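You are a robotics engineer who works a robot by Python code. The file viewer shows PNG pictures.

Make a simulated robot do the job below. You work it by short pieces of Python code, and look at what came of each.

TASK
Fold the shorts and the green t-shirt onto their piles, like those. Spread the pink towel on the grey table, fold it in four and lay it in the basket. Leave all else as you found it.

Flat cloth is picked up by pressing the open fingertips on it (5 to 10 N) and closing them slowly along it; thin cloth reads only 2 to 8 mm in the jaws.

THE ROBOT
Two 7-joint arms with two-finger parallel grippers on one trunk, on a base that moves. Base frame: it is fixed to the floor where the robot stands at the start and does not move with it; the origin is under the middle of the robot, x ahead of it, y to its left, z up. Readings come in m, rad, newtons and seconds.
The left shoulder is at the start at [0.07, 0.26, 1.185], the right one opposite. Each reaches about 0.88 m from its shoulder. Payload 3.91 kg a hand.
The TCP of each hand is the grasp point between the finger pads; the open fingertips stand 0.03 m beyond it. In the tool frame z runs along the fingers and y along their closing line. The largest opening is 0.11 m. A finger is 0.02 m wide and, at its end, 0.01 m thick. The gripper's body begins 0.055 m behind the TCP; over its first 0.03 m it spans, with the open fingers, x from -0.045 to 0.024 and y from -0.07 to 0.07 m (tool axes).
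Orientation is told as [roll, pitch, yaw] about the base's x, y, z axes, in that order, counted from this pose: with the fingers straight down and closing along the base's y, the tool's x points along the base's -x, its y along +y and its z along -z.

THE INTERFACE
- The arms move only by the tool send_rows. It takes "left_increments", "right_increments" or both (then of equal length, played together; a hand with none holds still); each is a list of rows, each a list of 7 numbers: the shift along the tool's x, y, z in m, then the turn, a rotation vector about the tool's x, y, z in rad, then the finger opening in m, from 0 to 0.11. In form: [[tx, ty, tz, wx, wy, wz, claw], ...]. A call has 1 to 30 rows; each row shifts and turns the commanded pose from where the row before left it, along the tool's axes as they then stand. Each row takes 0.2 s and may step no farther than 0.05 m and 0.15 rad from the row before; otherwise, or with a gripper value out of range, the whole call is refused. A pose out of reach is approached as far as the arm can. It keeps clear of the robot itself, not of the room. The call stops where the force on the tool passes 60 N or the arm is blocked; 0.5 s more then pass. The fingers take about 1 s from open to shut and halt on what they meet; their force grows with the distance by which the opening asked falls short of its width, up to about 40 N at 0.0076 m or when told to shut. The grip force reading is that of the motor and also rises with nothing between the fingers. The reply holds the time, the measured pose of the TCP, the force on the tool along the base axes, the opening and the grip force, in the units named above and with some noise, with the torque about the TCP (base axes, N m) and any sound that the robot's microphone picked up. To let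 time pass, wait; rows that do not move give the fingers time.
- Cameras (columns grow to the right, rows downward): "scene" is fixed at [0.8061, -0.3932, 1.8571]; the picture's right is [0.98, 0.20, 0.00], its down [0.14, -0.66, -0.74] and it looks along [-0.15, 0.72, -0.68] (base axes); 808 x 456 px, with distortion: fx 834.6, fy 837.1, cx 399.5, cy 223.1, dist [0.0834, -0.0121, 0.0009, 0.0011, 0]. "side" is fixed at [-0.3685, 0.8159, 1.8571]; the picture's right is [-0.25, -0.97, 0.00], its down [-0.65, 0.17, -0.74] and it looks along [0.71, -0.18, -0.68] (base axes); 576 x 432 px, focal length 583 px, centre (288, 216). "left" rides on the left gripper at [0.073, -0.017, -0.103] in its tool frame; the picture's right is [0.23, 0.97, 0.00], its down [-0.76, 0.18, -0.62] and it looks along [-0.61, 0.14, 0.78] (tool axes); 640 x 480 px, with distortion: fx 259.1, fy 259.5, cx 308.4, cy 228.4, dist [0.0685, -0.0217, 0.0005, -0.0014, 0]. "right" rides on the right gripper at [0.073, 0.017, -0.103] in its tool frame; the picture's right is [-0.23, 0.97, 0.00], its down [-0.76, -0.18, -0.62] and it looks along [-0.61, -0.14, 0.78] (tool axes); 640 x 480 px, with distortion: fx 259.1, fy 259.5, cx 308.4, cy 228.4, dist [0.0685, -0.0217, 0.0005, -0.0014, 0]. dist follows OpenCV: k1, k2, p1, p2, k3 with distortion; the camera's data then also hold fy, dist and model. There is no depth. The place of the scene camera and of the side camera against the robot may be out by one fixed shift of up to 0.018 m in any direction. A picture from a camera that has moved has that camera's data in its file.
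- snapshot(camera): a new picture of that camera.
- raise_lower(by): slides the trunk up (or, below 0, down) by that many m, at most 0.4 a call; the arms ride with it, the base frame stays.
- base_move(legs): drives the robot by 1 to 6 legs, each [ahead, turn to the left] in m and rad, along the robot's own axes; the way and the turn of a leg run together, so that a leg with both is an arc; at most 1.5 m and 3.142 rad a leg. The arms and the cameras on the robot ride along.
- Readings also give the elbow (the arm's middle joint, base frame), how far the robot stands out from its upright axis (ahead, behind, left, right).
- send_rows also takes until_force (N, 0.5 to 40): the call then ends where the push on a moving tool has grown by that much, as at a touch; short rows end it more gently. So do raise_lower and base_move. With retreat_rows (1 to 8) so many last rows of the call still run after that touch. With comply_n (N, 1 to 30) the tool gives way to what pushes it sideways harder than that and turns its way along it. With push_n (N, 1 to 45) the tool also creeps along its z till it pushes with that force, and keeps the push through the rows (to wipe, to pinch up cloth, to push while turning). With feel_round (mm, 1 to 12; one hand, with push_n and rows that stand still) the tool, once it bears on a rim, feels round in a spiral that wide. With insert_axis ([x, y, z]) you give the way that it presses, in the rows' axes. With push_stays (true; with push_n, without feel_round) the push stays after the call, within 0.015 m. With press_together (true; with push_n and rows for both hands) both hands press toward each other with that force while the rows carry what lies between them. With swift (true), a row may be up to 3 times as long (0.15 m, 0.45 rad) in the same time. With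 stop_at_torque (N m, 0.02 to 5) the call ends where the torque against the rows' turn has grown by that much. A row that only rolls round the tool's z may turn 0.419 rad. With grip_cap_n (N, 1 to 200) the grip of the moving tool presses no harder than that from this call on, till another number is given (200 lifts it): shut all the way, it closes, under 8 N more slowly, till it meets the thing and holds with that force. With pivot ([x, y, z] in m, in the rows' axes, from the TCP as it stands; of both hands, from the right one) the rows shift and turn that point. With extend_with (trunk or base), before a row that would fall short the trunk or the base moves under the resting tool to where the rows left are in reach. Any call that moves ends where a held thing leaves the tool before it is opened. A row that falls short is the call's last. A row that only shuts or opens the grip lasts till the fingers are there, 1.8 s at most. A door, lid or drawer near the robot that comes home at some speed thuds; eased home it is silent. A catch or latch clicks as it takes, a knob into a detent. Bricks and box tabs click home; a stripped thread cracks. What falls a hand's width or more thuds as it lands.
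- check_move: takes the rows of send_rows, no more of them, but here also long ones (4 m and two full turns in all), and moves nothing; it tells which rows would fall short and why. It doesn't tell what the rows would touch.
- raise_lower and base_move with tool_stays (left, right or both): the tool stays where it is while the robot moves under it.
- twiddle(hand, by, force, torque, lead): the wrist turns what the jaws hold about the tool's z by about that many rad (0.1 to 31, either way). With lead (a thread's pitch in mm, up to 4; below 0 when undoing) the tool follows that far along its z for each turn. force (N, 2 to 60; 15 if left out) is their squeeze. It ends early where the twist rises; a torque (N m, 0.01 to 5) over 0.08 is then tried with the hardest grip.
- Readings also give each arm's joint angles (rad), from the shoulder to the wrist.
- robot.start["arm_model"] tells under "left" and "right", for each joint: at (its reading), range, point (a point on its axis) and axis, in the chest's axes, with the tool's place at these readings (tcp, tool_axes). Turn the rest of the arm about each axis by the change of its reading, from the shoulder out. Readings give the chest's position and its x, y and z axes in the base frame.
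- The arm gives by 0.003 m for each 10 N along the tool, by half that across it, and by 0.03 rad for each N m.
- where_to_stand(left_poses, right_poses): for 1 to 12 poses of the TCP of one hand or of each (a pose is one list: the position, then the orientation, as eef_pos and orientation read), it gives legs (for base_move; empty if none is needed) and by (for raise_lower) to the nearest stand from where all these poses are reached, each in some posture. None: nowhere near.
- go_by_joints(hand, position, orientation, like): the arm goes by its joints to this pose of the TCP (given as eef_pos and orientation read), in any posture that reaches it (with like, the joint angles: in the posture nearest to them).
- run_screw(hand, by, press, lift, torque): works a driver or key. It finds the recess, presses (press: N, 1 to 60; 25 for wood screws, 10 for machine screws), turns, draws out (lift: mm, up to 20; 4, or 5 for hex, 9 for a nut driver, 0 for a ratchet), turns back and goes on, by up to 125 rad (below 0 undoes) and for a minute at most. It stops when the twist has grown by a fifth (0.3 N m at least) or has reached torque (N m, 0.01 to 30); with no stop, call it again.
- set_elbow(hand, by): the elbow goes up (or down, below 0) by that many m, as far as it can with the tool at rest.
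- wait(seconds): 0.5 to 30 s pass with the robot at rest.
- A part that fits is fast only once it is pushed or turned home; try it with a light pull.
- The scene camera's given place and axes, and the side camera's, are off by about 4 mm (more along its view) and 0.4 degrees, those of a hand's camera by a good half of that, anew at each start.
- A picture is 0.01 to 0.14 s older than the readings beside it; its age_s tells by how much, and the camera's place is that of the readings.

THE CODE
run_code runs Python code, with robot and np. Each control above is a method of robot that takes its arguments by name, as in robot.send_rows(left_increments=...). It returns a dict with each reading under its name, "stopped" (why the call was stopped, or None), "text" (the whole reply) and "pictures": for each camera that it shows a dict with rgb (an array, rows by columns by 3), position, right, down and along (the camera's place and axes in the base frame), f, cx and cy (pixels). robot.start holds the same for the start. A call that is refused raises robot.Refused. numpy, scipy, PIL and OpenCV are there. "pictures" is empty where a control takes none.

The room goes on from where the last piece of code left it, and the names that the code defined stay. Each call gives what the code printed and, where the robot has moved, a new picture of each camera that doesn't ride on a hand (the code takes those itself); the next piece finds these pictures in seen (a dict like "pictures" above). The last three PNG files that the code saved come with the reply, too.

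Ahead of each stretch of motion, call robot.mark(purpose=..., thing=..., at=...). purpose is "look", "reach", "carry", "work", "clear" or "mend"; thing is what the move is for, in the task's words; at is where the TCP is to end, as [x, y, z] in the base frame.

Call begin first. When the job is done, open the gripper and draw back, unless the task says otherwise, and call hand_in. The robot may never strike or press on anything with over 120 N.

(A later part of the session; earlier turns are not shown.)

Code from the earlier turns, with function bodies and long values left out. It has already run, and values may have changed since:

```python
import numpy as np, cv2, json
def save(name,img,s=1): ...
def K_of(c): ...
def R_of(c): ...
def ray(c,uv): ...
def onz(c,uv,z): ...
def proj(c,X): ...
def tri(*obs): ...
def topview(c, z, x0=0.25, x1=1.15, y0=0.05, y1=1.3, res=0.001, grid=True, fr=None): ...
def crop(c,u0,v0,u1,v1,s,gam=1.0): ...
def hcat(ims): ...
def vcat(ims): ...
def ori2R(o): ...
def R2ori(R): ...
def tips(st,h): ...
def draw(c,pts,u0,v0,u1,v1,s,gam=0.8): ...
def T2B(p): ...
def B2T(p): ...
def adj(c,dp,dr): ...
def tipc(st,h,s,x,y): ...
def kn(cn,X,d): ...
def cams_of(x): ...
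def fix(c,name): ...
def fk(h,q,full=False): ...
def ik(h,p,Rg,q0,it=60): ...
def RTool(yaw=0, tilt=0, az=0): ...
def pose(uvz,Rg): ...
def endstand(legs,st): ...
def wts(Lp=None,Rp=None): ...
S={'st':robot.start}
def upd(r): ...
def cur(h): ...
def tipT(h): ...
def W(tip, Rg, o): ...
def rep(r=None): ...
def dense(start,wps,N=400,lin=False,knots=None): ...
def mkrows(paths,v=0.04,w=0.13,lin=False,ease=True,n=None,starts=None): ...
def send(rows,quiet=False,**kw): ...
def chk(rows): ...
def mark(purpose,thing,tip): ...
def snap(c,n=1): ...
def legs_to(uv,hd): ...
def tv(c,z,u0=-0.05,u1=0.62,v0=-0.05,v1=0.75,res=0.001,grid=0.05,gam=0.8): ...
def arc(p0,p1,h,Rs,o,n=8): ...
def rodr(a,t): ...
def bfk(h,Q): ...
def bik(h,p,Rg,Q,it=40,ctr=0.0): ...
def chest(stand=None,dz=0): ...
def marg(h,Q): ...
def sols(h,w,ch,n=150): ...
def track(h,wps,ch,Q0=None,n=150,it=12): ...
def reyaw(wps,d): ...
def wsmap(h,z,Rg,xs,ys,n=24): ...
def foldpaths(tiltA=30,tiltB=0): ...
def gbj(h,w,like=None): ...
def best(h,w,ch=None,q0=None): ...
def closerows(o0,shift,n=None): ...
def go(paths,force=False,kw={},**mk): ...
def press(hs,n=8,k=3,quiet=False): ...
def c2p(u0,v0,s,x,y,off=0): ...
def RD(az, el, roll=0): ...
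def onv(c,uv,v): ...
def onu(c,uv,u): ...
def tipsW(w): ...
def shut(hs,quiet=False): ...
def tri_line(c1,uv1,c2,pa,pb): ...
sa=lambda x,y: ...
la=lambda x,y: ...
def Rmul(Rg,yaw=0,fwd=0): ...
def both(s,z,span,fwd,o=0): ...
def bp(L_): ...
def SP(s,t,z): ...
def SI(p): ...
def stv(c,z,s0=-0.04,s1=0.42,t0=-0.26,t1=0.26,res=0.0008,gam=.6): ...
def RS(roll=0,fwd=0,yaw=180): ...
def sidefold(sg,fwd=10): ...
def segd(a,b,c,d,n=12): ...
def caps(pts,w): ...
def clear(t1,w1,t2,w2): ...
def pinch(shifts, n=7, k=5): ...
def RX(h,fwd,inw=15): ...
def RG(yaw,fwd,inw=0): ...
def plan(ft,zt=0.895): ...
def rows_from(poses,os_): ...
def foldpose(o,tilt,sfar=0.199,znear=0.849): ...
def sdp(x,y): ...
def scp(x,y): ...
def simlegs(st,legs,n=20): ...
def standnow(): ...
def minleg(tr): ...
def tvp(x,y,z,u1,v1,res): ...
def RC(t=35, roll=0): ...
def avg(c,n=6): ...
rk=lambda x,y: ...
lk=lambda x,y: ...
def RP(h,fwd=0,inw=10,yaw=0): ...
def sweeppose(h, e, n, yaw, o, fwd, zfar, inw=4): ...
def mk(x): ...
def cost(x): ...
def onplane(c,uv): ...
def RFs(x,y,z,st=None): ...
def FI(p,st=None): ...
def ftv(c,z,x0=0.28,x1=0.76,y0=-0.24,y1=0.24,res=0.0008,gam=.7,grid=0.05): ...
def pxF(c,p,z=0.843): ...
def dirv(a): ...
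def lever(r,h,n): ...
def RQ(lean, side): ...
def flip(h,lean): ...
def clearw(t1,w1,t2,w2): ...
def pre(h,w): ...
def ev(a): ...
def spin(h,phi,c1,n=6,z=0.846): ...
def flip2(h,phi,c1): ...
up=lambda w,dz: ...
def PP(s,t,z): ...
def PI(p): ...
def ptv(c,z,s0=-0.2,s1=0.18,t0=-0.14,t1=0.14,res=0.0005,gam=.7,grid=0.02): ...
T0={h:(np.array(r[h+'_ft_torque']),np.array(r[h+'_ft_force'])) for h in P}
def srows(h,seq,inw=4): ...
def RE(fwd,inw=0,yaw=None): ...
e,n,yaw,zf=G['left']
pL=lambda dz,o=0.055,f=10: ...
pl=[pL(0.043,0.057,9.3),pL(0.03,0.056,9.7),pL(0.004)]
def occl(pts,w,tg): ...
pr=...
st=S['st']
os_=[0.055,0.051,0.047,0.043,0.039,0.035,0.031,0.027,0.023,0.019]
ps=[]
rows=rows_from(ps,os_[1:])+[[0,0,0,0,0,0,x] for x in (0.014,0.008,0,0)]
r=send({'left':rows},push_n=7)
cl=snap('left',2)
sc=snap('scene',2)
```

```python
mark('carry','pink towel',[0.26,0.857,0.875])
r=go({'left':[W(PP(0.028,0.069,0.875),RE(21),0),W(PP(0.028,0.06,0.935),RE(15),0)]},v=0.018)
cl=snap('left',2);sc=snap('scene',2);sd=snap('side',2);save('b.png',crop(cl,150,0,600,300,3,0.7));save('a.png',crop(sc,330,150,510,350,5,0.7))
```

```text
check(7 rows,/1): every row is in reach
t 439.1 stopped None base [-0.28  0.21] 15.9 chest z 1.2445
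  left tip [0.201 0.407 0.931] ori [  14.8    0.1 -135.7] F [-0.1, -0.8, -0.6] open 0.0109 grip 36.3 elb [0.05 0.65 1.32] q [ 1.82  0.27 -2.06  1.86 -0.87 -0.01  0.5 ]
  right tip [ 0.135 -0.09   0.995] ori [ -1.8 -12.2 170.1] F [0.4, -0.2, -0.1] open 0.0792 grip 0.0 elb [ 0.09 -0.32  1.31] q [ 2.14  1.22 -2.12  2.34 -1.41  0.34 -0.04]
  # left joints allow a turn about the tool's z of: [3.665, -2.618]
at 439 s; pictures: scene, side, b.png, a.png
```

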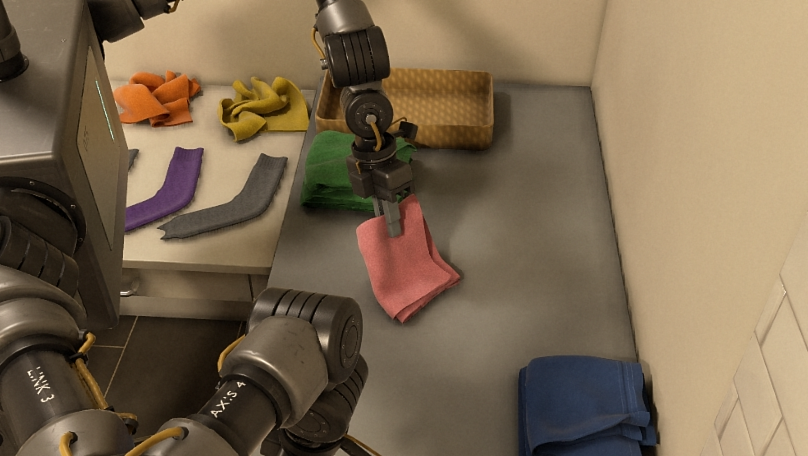

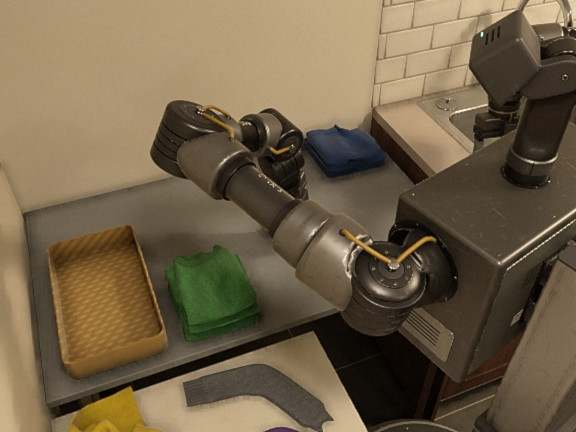

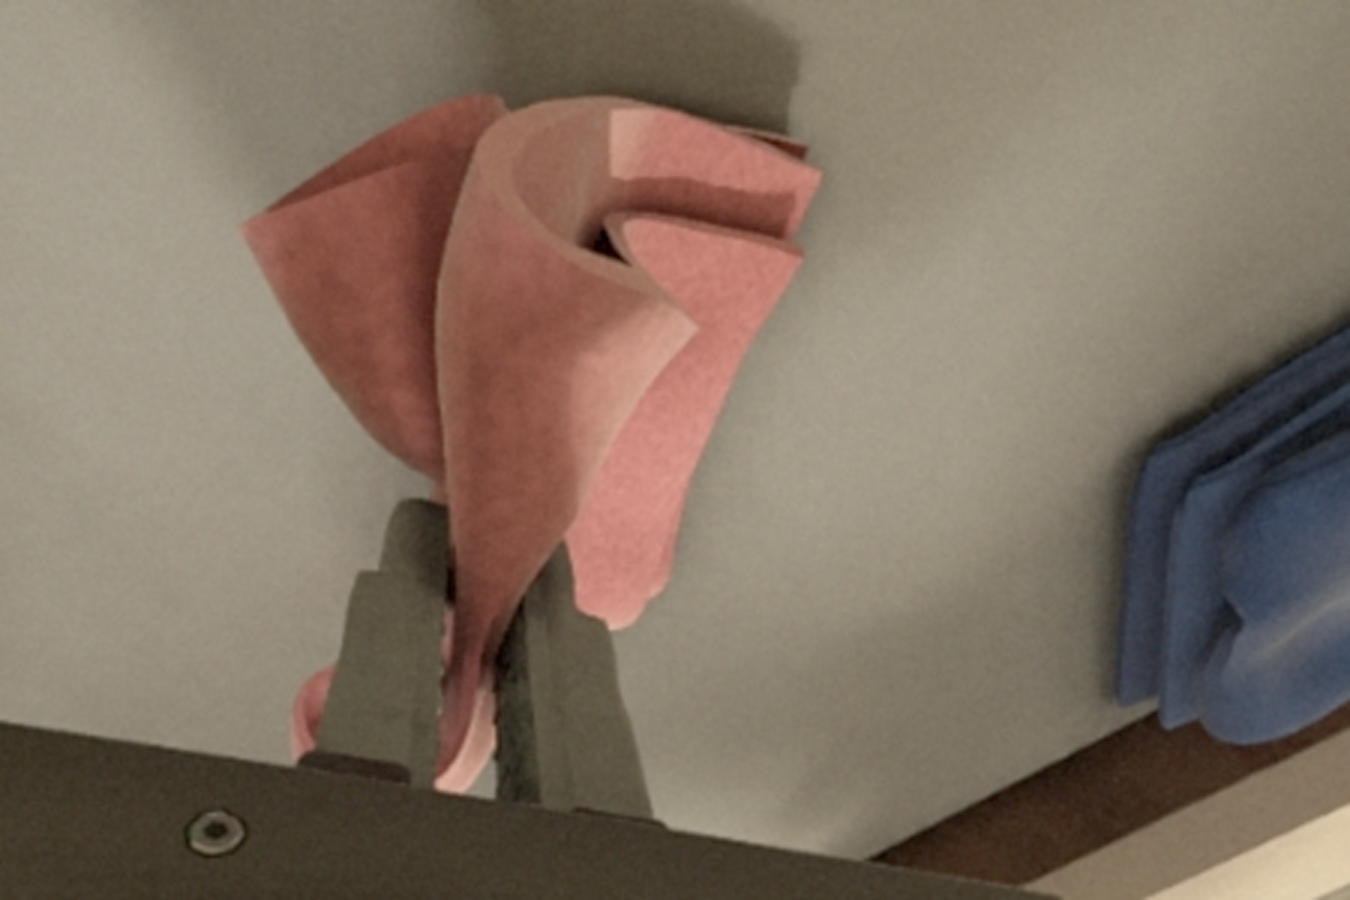

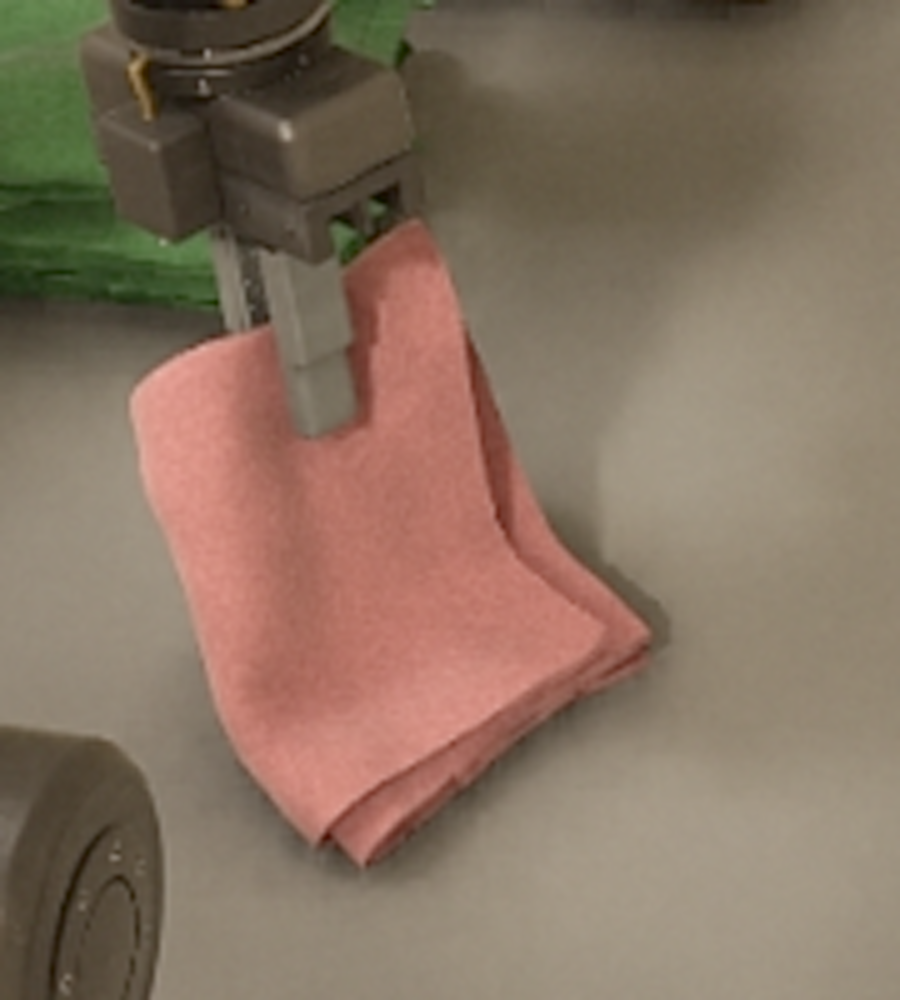

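```python
RL=lambda f,y=0,i=0:RP('left',f,i,y)
carry=[W([0.222,0.405,1.01],RL(14,-42),0),W([0.26,0.50,1.085],RL(15,-30),0),W([0.285,0.72,1.09],RL(17,-8),0),W([0.285,0.856,1.07],RL(18,0),0)]
lay=[W([0.28,0.856,1.0],RL(20),0),W([0.245,0.856,0.955],RL(24),0),W([0.20,0.856,0.905],RL(28),0),W([0.165,0.856,0.868],RL(32),0)]
t=track('left',carry+lay,chest(),S['st']['left_joint angles']);print(t[0]);print(t[1].round(2))
for w,p in zip(carry+lay,t[2]): print('elb',B2T(p[3]).round(2),'wrist',B2T(p[5]).round(2),'cam',B2T(w[0]+w[1]@[0.073,-0.017,-0.103]),'body',[B2T(w[0]+w[1]@[0,y,-0.055]) for y in(-.07,.07)])
chk(mkrows({'left':carry+lay},v=0.035))
```

```text
0.2557013419958092
[[ 1.96  0.25 -2.    1.81 -0.96  0.16  0.57]
 [ 2.09  0.38 -2.03  1.65 -1.03  0.33  0.53]
 [ 2.07  0.58 -2.19  1.28 -1.07  0.41  0.34]
 [ 1.96  0.57 -2.31  0.8  -1.05  0.6   0.09]
 [ 1.84  0.68 -2.18  0.94 -0.95  0.41  0.13]
 [ 1.77  0.87 -2.09  1.21 -0.85  0.2   0.16]
 [ 1.67  1.04 -2.06  1.41 -0.7   0.05  0.15]
 [ 1.56  1.15 -2.05  1.52 -0.53 -0.04  0.1 ]]
elb [0.04 0.64 1.37] wrist [0.18 0.44 1.22] cam [0.235 0.492 1.135] body [array([0.156, 0.464, 1.076]), array([0.257, 0.373, 1.109])]
elb [-0.    0.67  1.41] wrist [0.21 0.53 1.3 ] cam [0.252 0.589 1.209] body [array([0.182, 0.545, 1.149]), array([0.3  , 0.477, 1.185])]
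elb [-0.04  0.74  1.39] wrist [0.22 0.73 1.3 ] cam [0.241 0.8   1.212] body [array([0.194, 0.733, 1.151]), array([0.327, 0.714, 1.192])]
elb [-0.03  0.74  1.35] wrist [0.22 0.86 1.28] cam [0.228 0.929 1.191] body [array([0.192, 0.856, 1.129]), array([0.325, 0.856, 1.172])]
elb [-0.05  0.77  1.31] wrist [0.2  0.86 1.21] cam [0.219 0.929 1.119] body [array([0.185, 0.856, 1.056]), array([0.317, 0.856, 1.104])]
elb [-0.1   0.81  1.28] wrist [0.16 0.86 1.16] cam [0.175 0.929 1.07 ] body [array([0.146, 0.856, 1.004]), array([0.274, 0.856, 1.061])]
elb [-0.16  0.84  1.25] wrist [0.1  0.86 1.1 ] cam [0.123 0.929 1.014] body [array([0.098, 0.856, 0.947]), array([0.222, 0.856, 1.013])]
elb [-0.2   0.85  1.23] wrist [0.05 0.86 1.05] cam [0.08  0.929 0.972] body [array([0.061, 0.856, 0.903]), array([0.179, 0.856, 0.977])]
check(25 rows,/1): every row is in reach
at 439 s; pictures: scene, side
```

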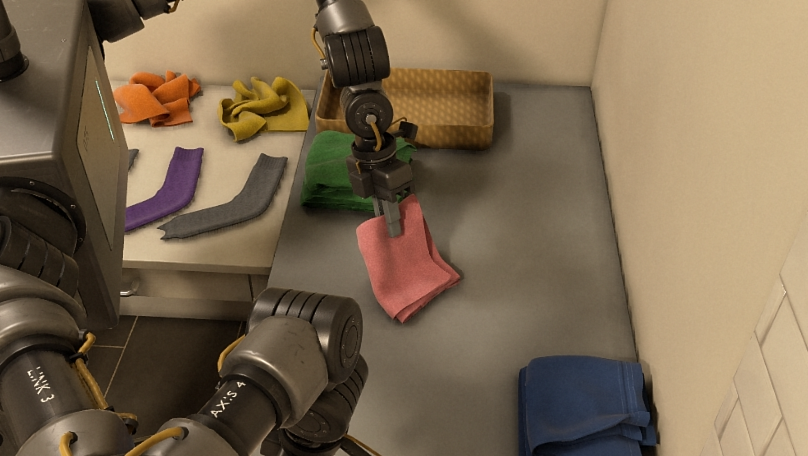

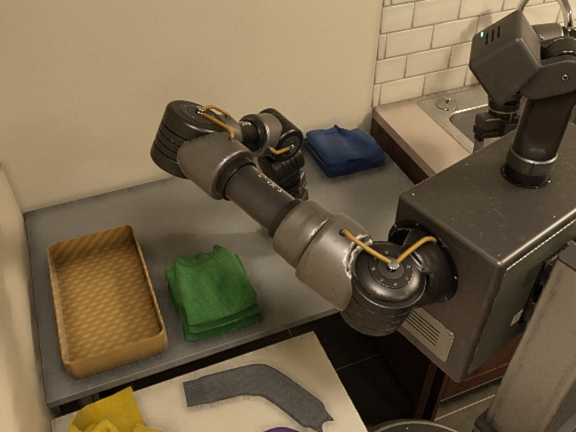

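```python
r=go({'left':carry},v=0.03)
cl=snap('left',2);sc=snap('scene',2);sd=snap('side',2);save('b.png',cl['rgb'],2);save('a.png',crop(sc,290,0,560,200,5,0.7));save('c.png',crop(sd,0,100,260,400,4,0.7))
```

```text
check(21 rows,/1): every row is in reach
t 443.8 stopped None base [-0.28  0.21] 15.9 chest z 1.2443
  left tip [0.285 0.857 1.07 ] ori [ 17.9   0.2 -90.2] F [0.1, -1.0, -0.8] open 0.0109 grip 35.9 elb [-0.03  0.74  1.34] q [ 1.93  0.57 -2.25  0.76 -1.11  0.57  0.03]
  right tip [ 0.135 -0.09   0.995] ori [ -1.9 -12.2 170.1] F [0.2, 0.4, -0.1] open 0.0792 grip 0.1 elb [ 0.08 -0.32  1.31] q [ 2.14  1.22 -2.12  2.34 -1.41  0.34 -0.04]
  # left joints allow a turn about the tool's z of: [3.316, -3.491]
at 445 s; pictures: scene, side, b.png, a.png, c.png
```

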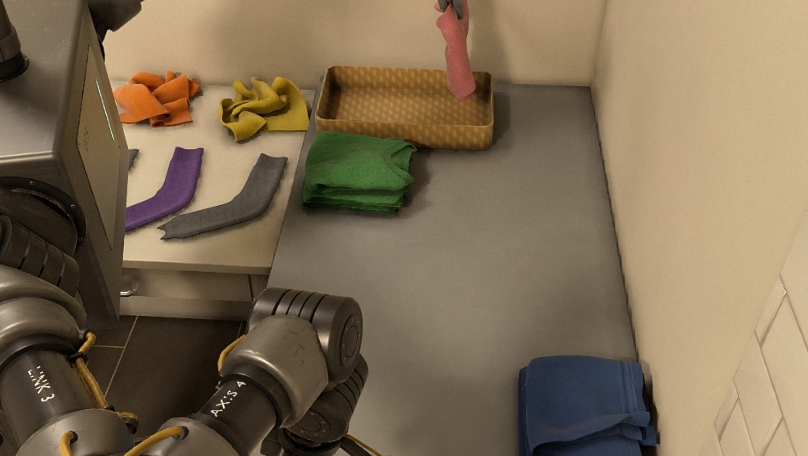

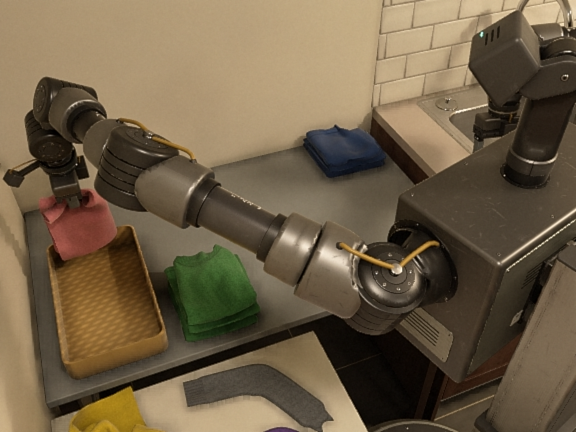

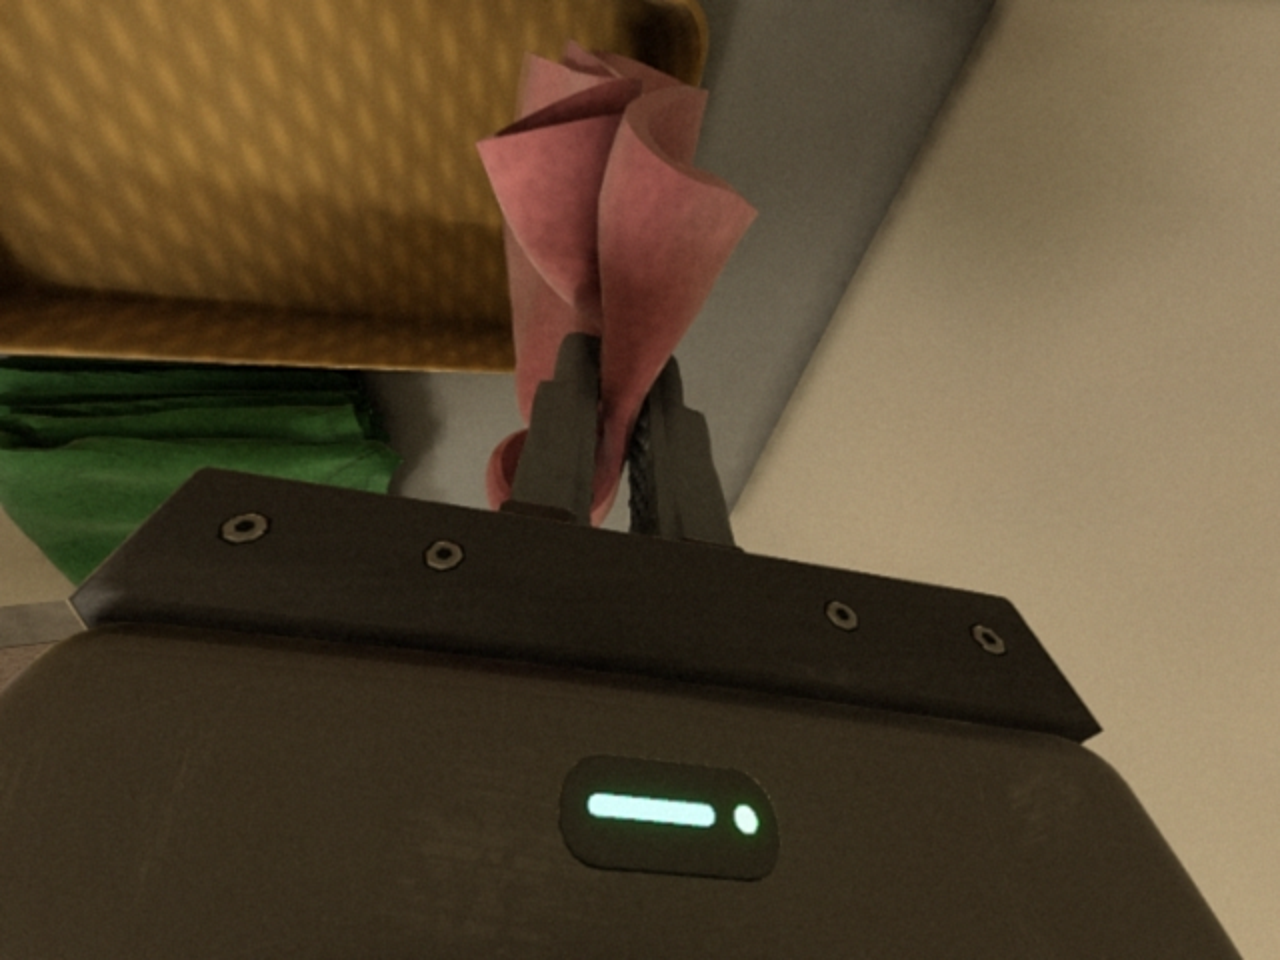

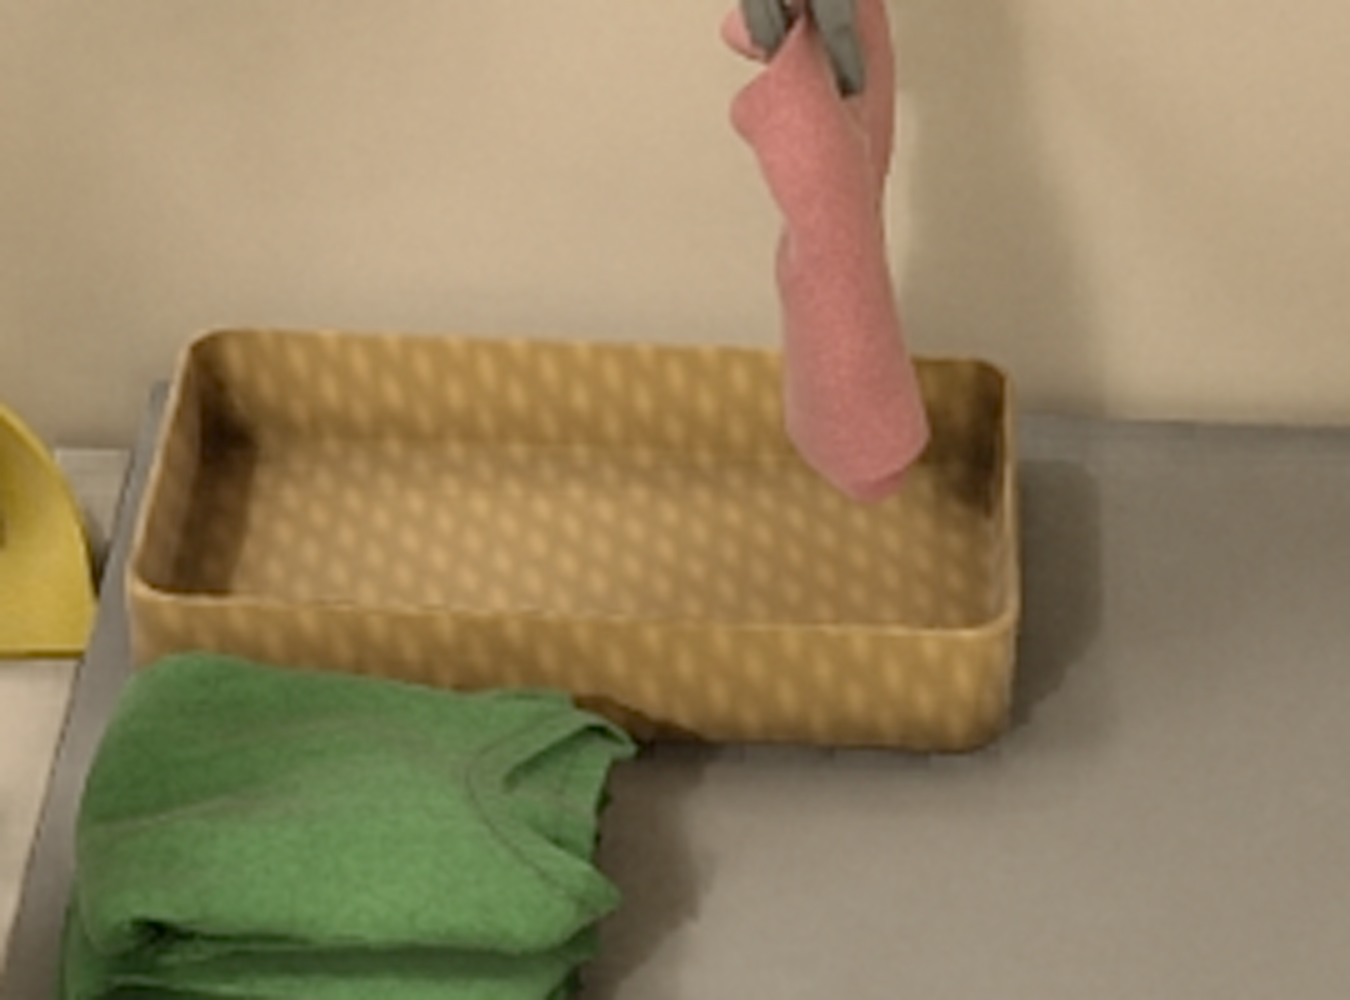

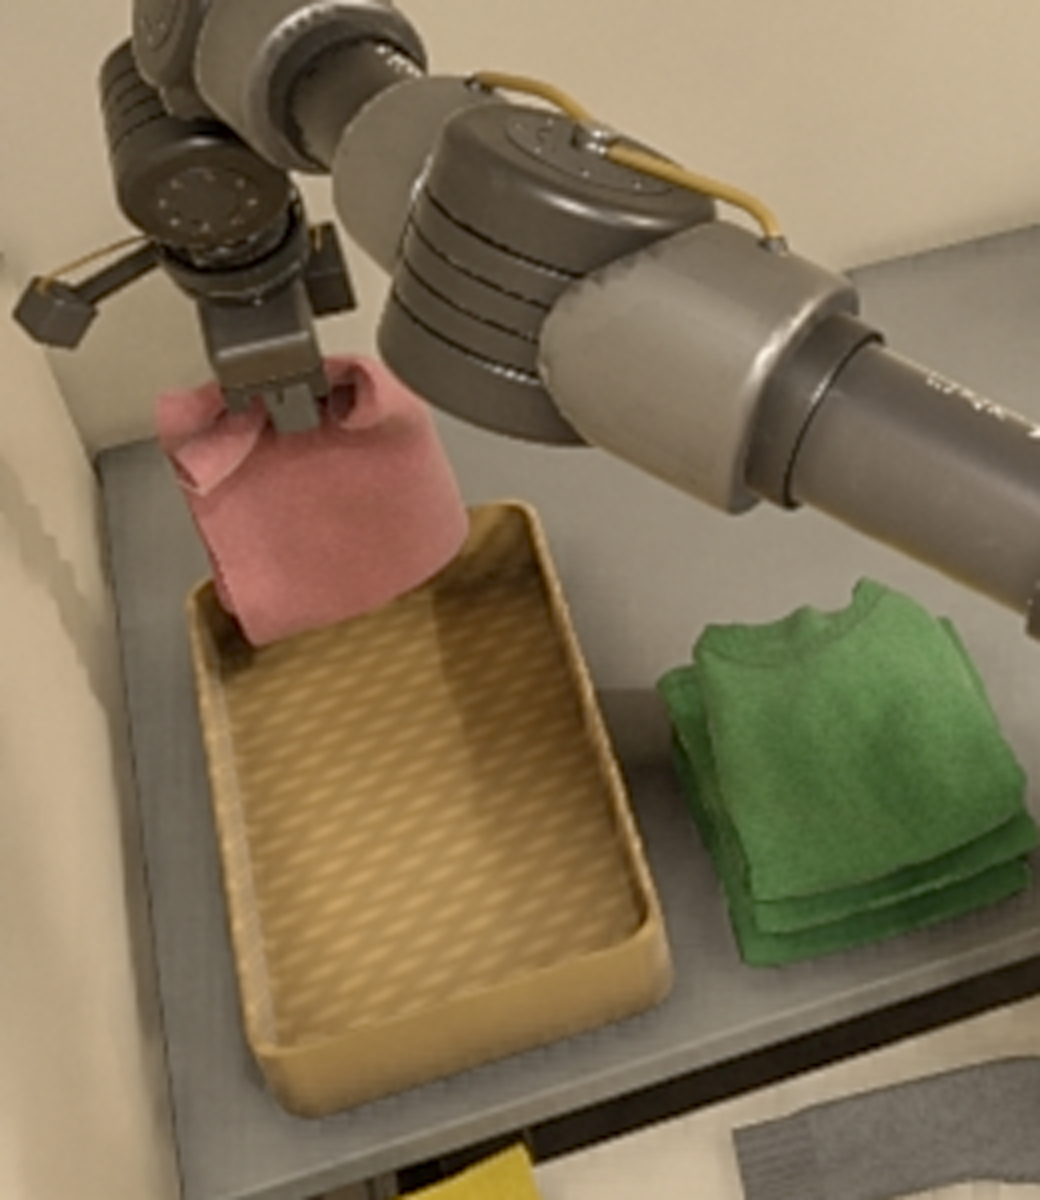

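```python
print('side LL',onu(sd,(62.5,260.8),0.275),'LR',onu(sd,(116.8,233),0.30),'UL',onu(sd,(39.5,199),0.29))
print('scene bottom',onv(sc,(464,100),0.78),onv(sc,(476,87),0.79),onv(sc,(447.5,85),0.8))
X,e_=tri((sd,(62.5,260.8)),(cl,(264,26)));print(B2T(X),e_)
print('tips via side',onu(sd,(73.5,207.5),0.275))
print('rim side',[B2T(onz(sd,p,0.90)) for p in [(48,252),(66,361),(163,330),(133,227)]])
save('a.png',tv(cl,0.90,0.0,0.42,0.68,1.0,0.0006,0.02))
save('b.png',tv(cl,0.845,0.0,0.42,0.68,1.0,0.0006,0.02))
```

```text
side LL [0.275 0.916 0.922] LR [0.3   0.791 0.939] UL [0.29  0.917 1.089]
scene bottom [0.314 0.78  0.934] [0.336 0.79  0.958] [0.281 0.8   0.954]
[0.279 0.915 0.919] [0.0018, 0.0018]
tips via side [0.275 0.86  1.059]
rim side [array([0.339, 0.947, 0.9  ]), array([0.027, 0.942, 0.9  ]), array([0.029, 0.754, 0.9  ]), array([0.35 , 0.752, 0.9  ])]
at 445 s; pictures: a.png, b.png
```

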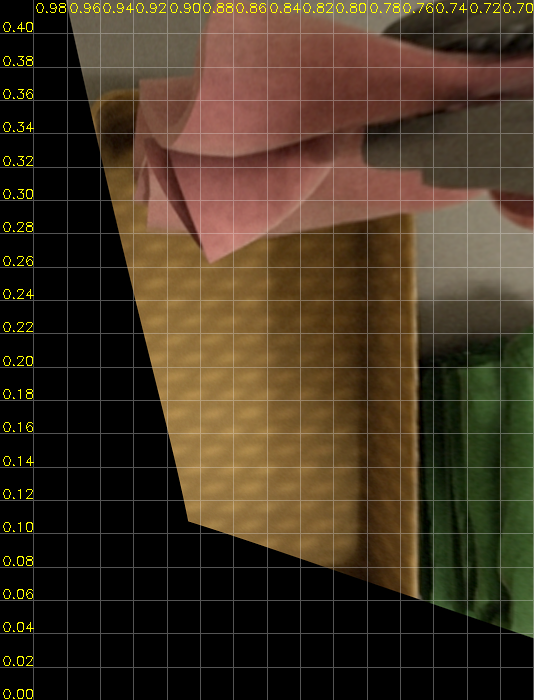

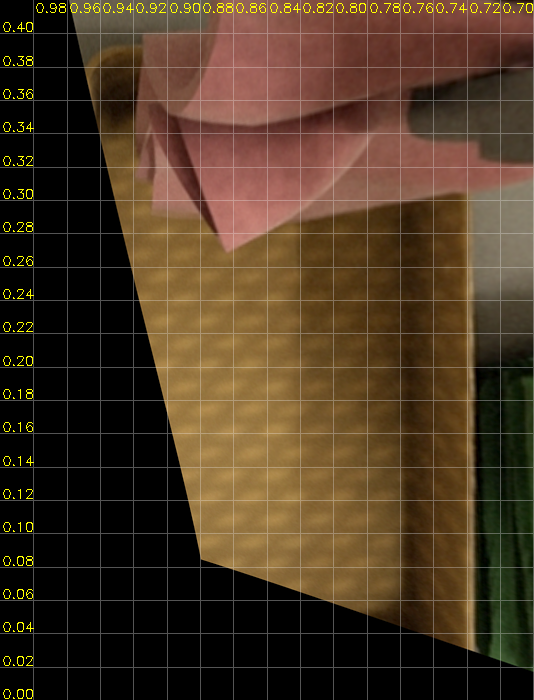

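```python
V=0.852
lay=[W([0.296,V+0.002,1.025],RL(19),0),W([0.282,V,0.992],RL(20),0),W([0.245,V,0.965],RL(23),0),W([0.205,V,0.925],RL(27),0)]
r=go({'left':lay},v=0.018)
cl=snap('left',2);sc=snap('scene',2);sd=snap('side',2);save('b.png',cl['rgb'],2);save('a.png',crop(sc,290,0,560,200,5,0.7));save('c.png',crop(sd,0,150,260,400,4,0.7))
```

```text
check(12 rows,/1): every row is in reach
t 447.5 stopped None base [-0.28  0.21] 15.9 chest z 1.2443
  left tip [0.205 0.851 0.925] ori [ 27.1  -0.3 -90. ] F [0.2, -0.7, -0.6] open 0.0109 grip 36.0 elb [-0.15  0.83  1.26] q [ 1.7   1.03 -2.02  1.42 -0.77  0.06  0.16]
  right tip [ 0.136 -0.09   0.995] ori [ -1.9 -12.2 170.1] F [0.2, 0.1, 0.2] open 0.0792 grip 0.1 elb [ 0.08 -0.32  1.31] q [ 2.14  1.22 -2.12  2.34 -1.41  0.34 -0.04]
  # left joints allow a turn about the tool's z of: [3.316, -2.967]
at 449 s; pictures: scene, side, b.png, a.png, c.png
```

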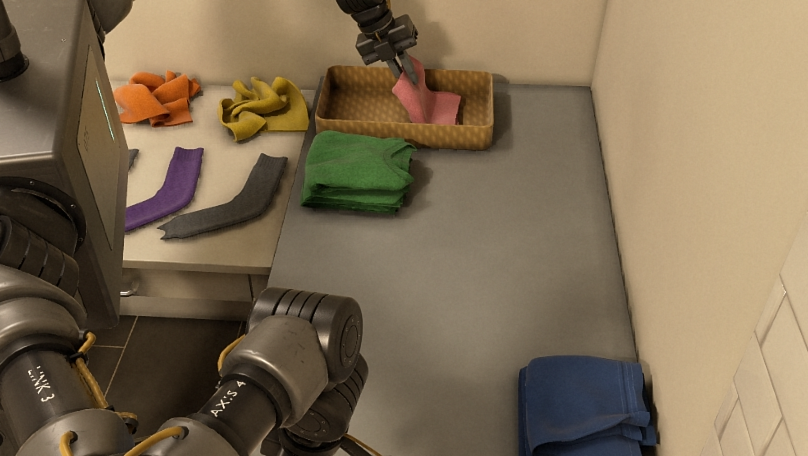

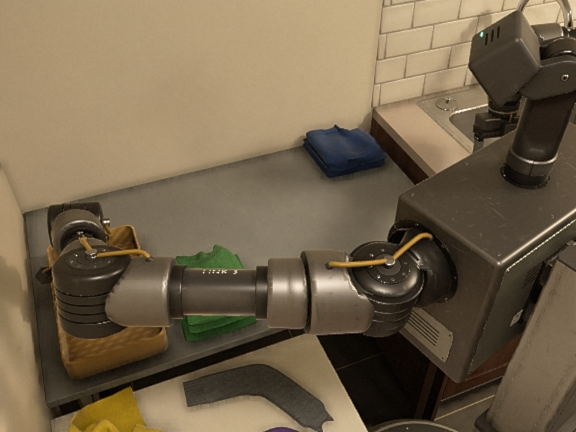

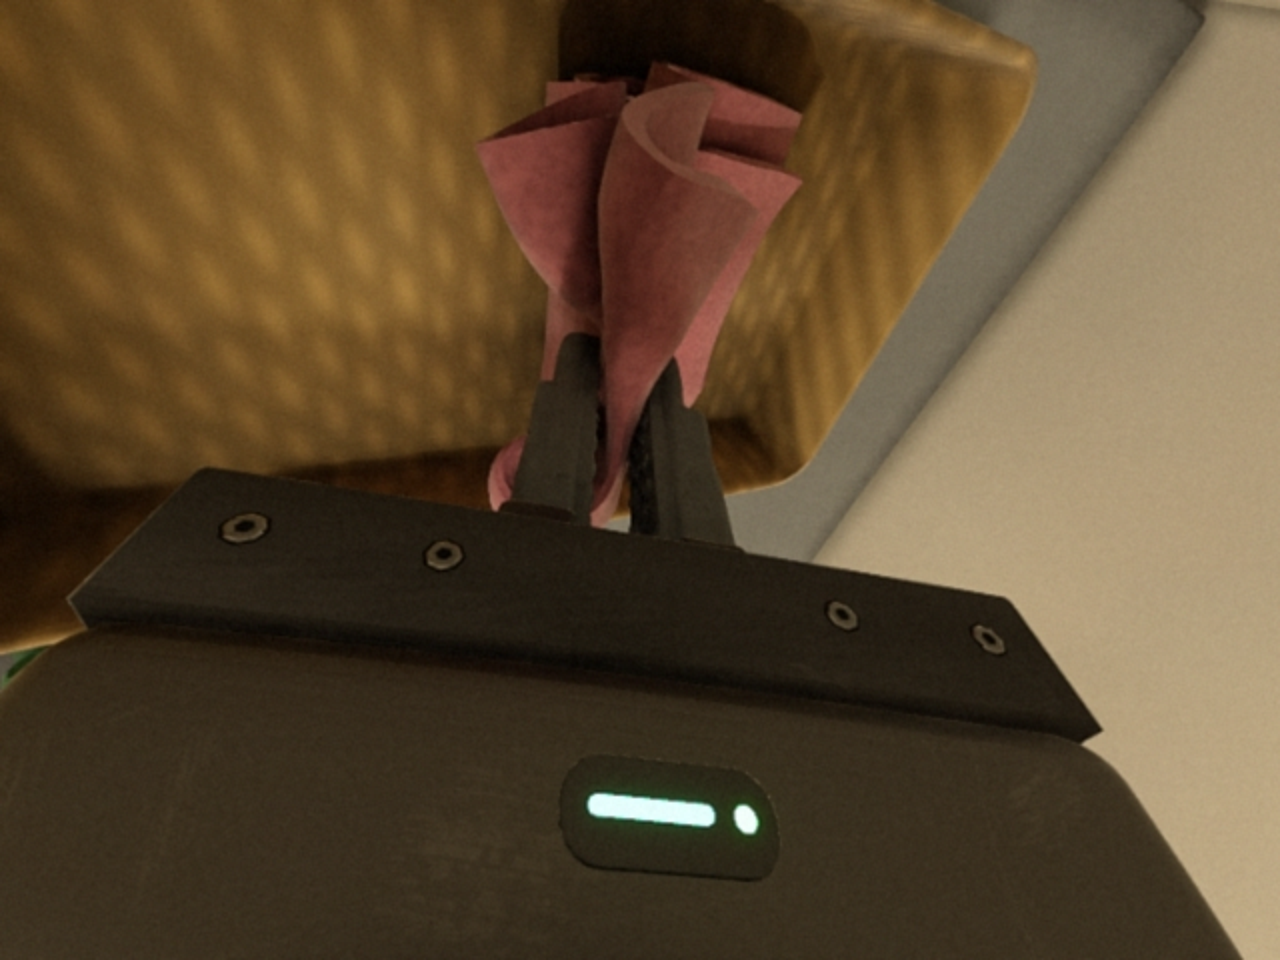

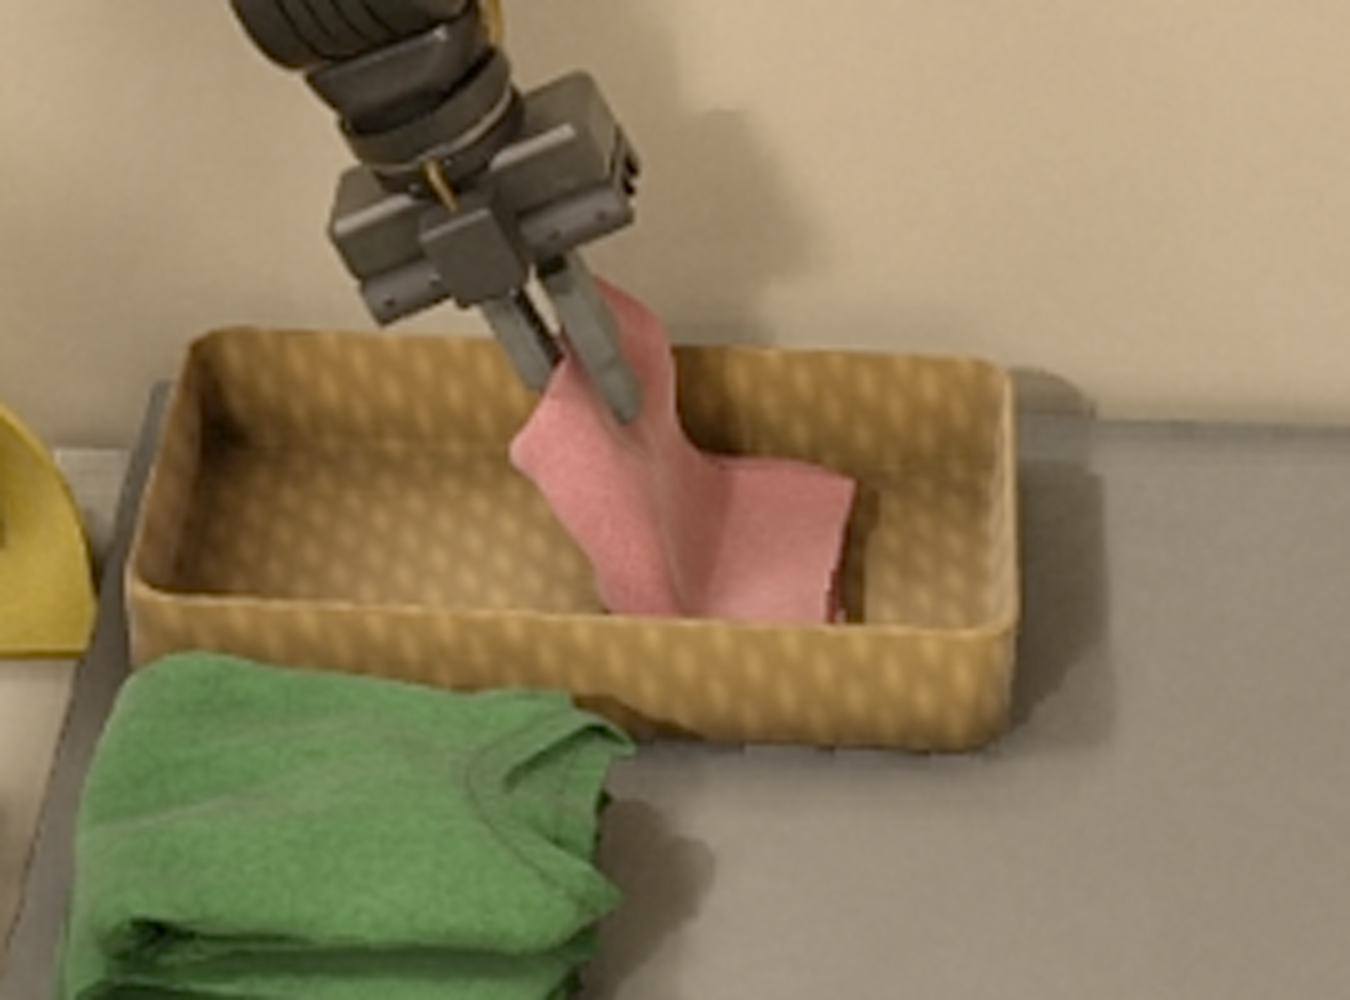

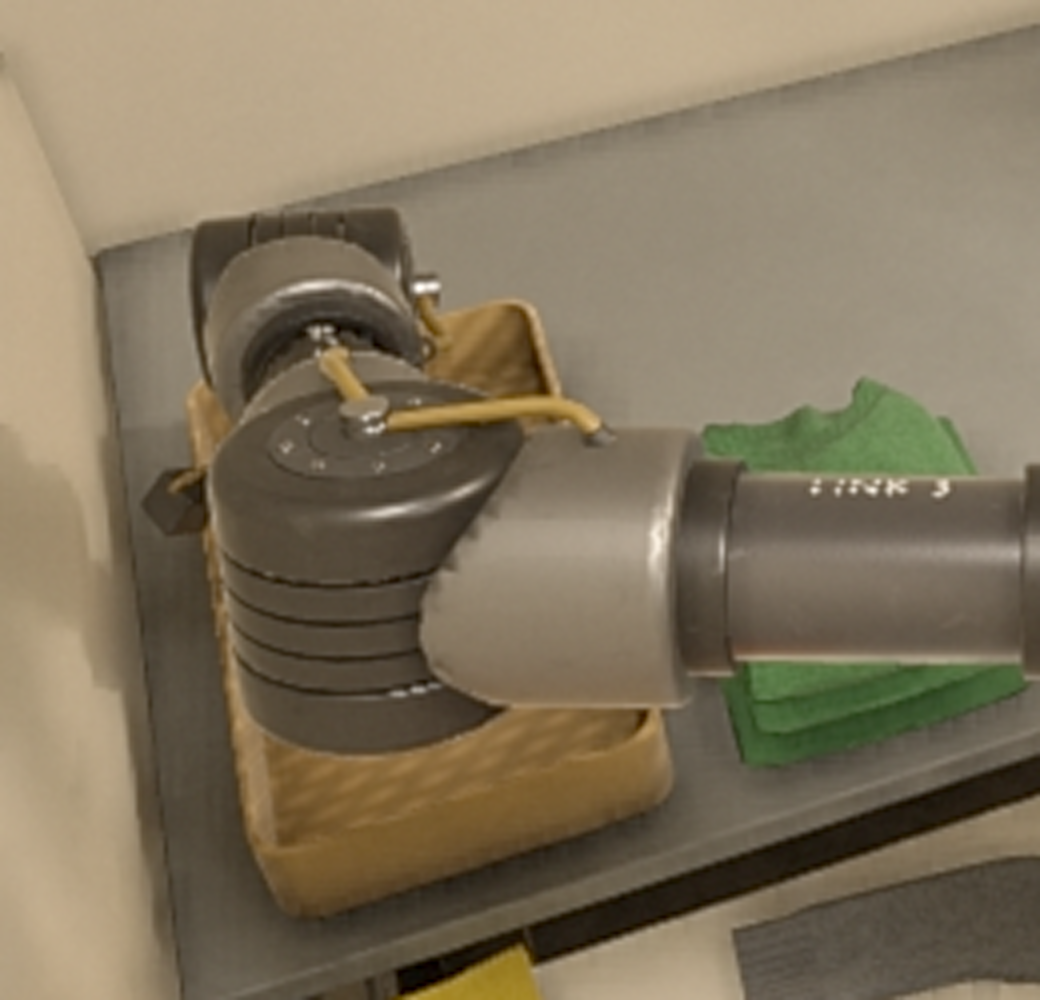

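```python
print(B2T(onz(sc,(290+853/5,482/5),0.86)),B2T(onz(sc,(290+835/5,615/5),0.865)))
r=go({'left':[W([0.177,V,0.893],RL(28),0),W([0.153,V,0.868],RL(28),0)]},v=0.014)
cl=snap('left',2);sc=snap('scene',2);sd=snap('side',2);save('b.png',cl['rgb'],2);save('a.png',crop(sc,290,0,560,200,5,0.7))
```

```text
[0.309 0.902 0.86 ] [0.304 0.801 0.865]
check(7 rows,/1): every row is in reach
t 452.5 stopped None base [-0.28  0.21] 15.9 chest z 1.2443
  left tip [0.153 0.851 0.868] ori [ 27.9  -0.1 -89.8] F [0.3, -0.5, -0.4] open 0.0109 grip 35.8 elb [-0.2   0.85  1.23] q [ 1.58  1.15 -2.03  1.54 -0.63 -0.04  0.12]
  right tip [ 0.135 -0.09   0.995] ori [ -1.9 -12.2 170.1] F [0.2, 0.0, 0.2] open 0.0792 grip 0.1 elb [ 0.08 -0.32  1.31] q [ 2.14  1.22 -2.12  2.34 -1.41  0.34 -0.04]
  # left joints allow a turn about the tool's z of: [3.142, -2.967]
at 453 s; pictures: scene, side, b.png, a.png
```

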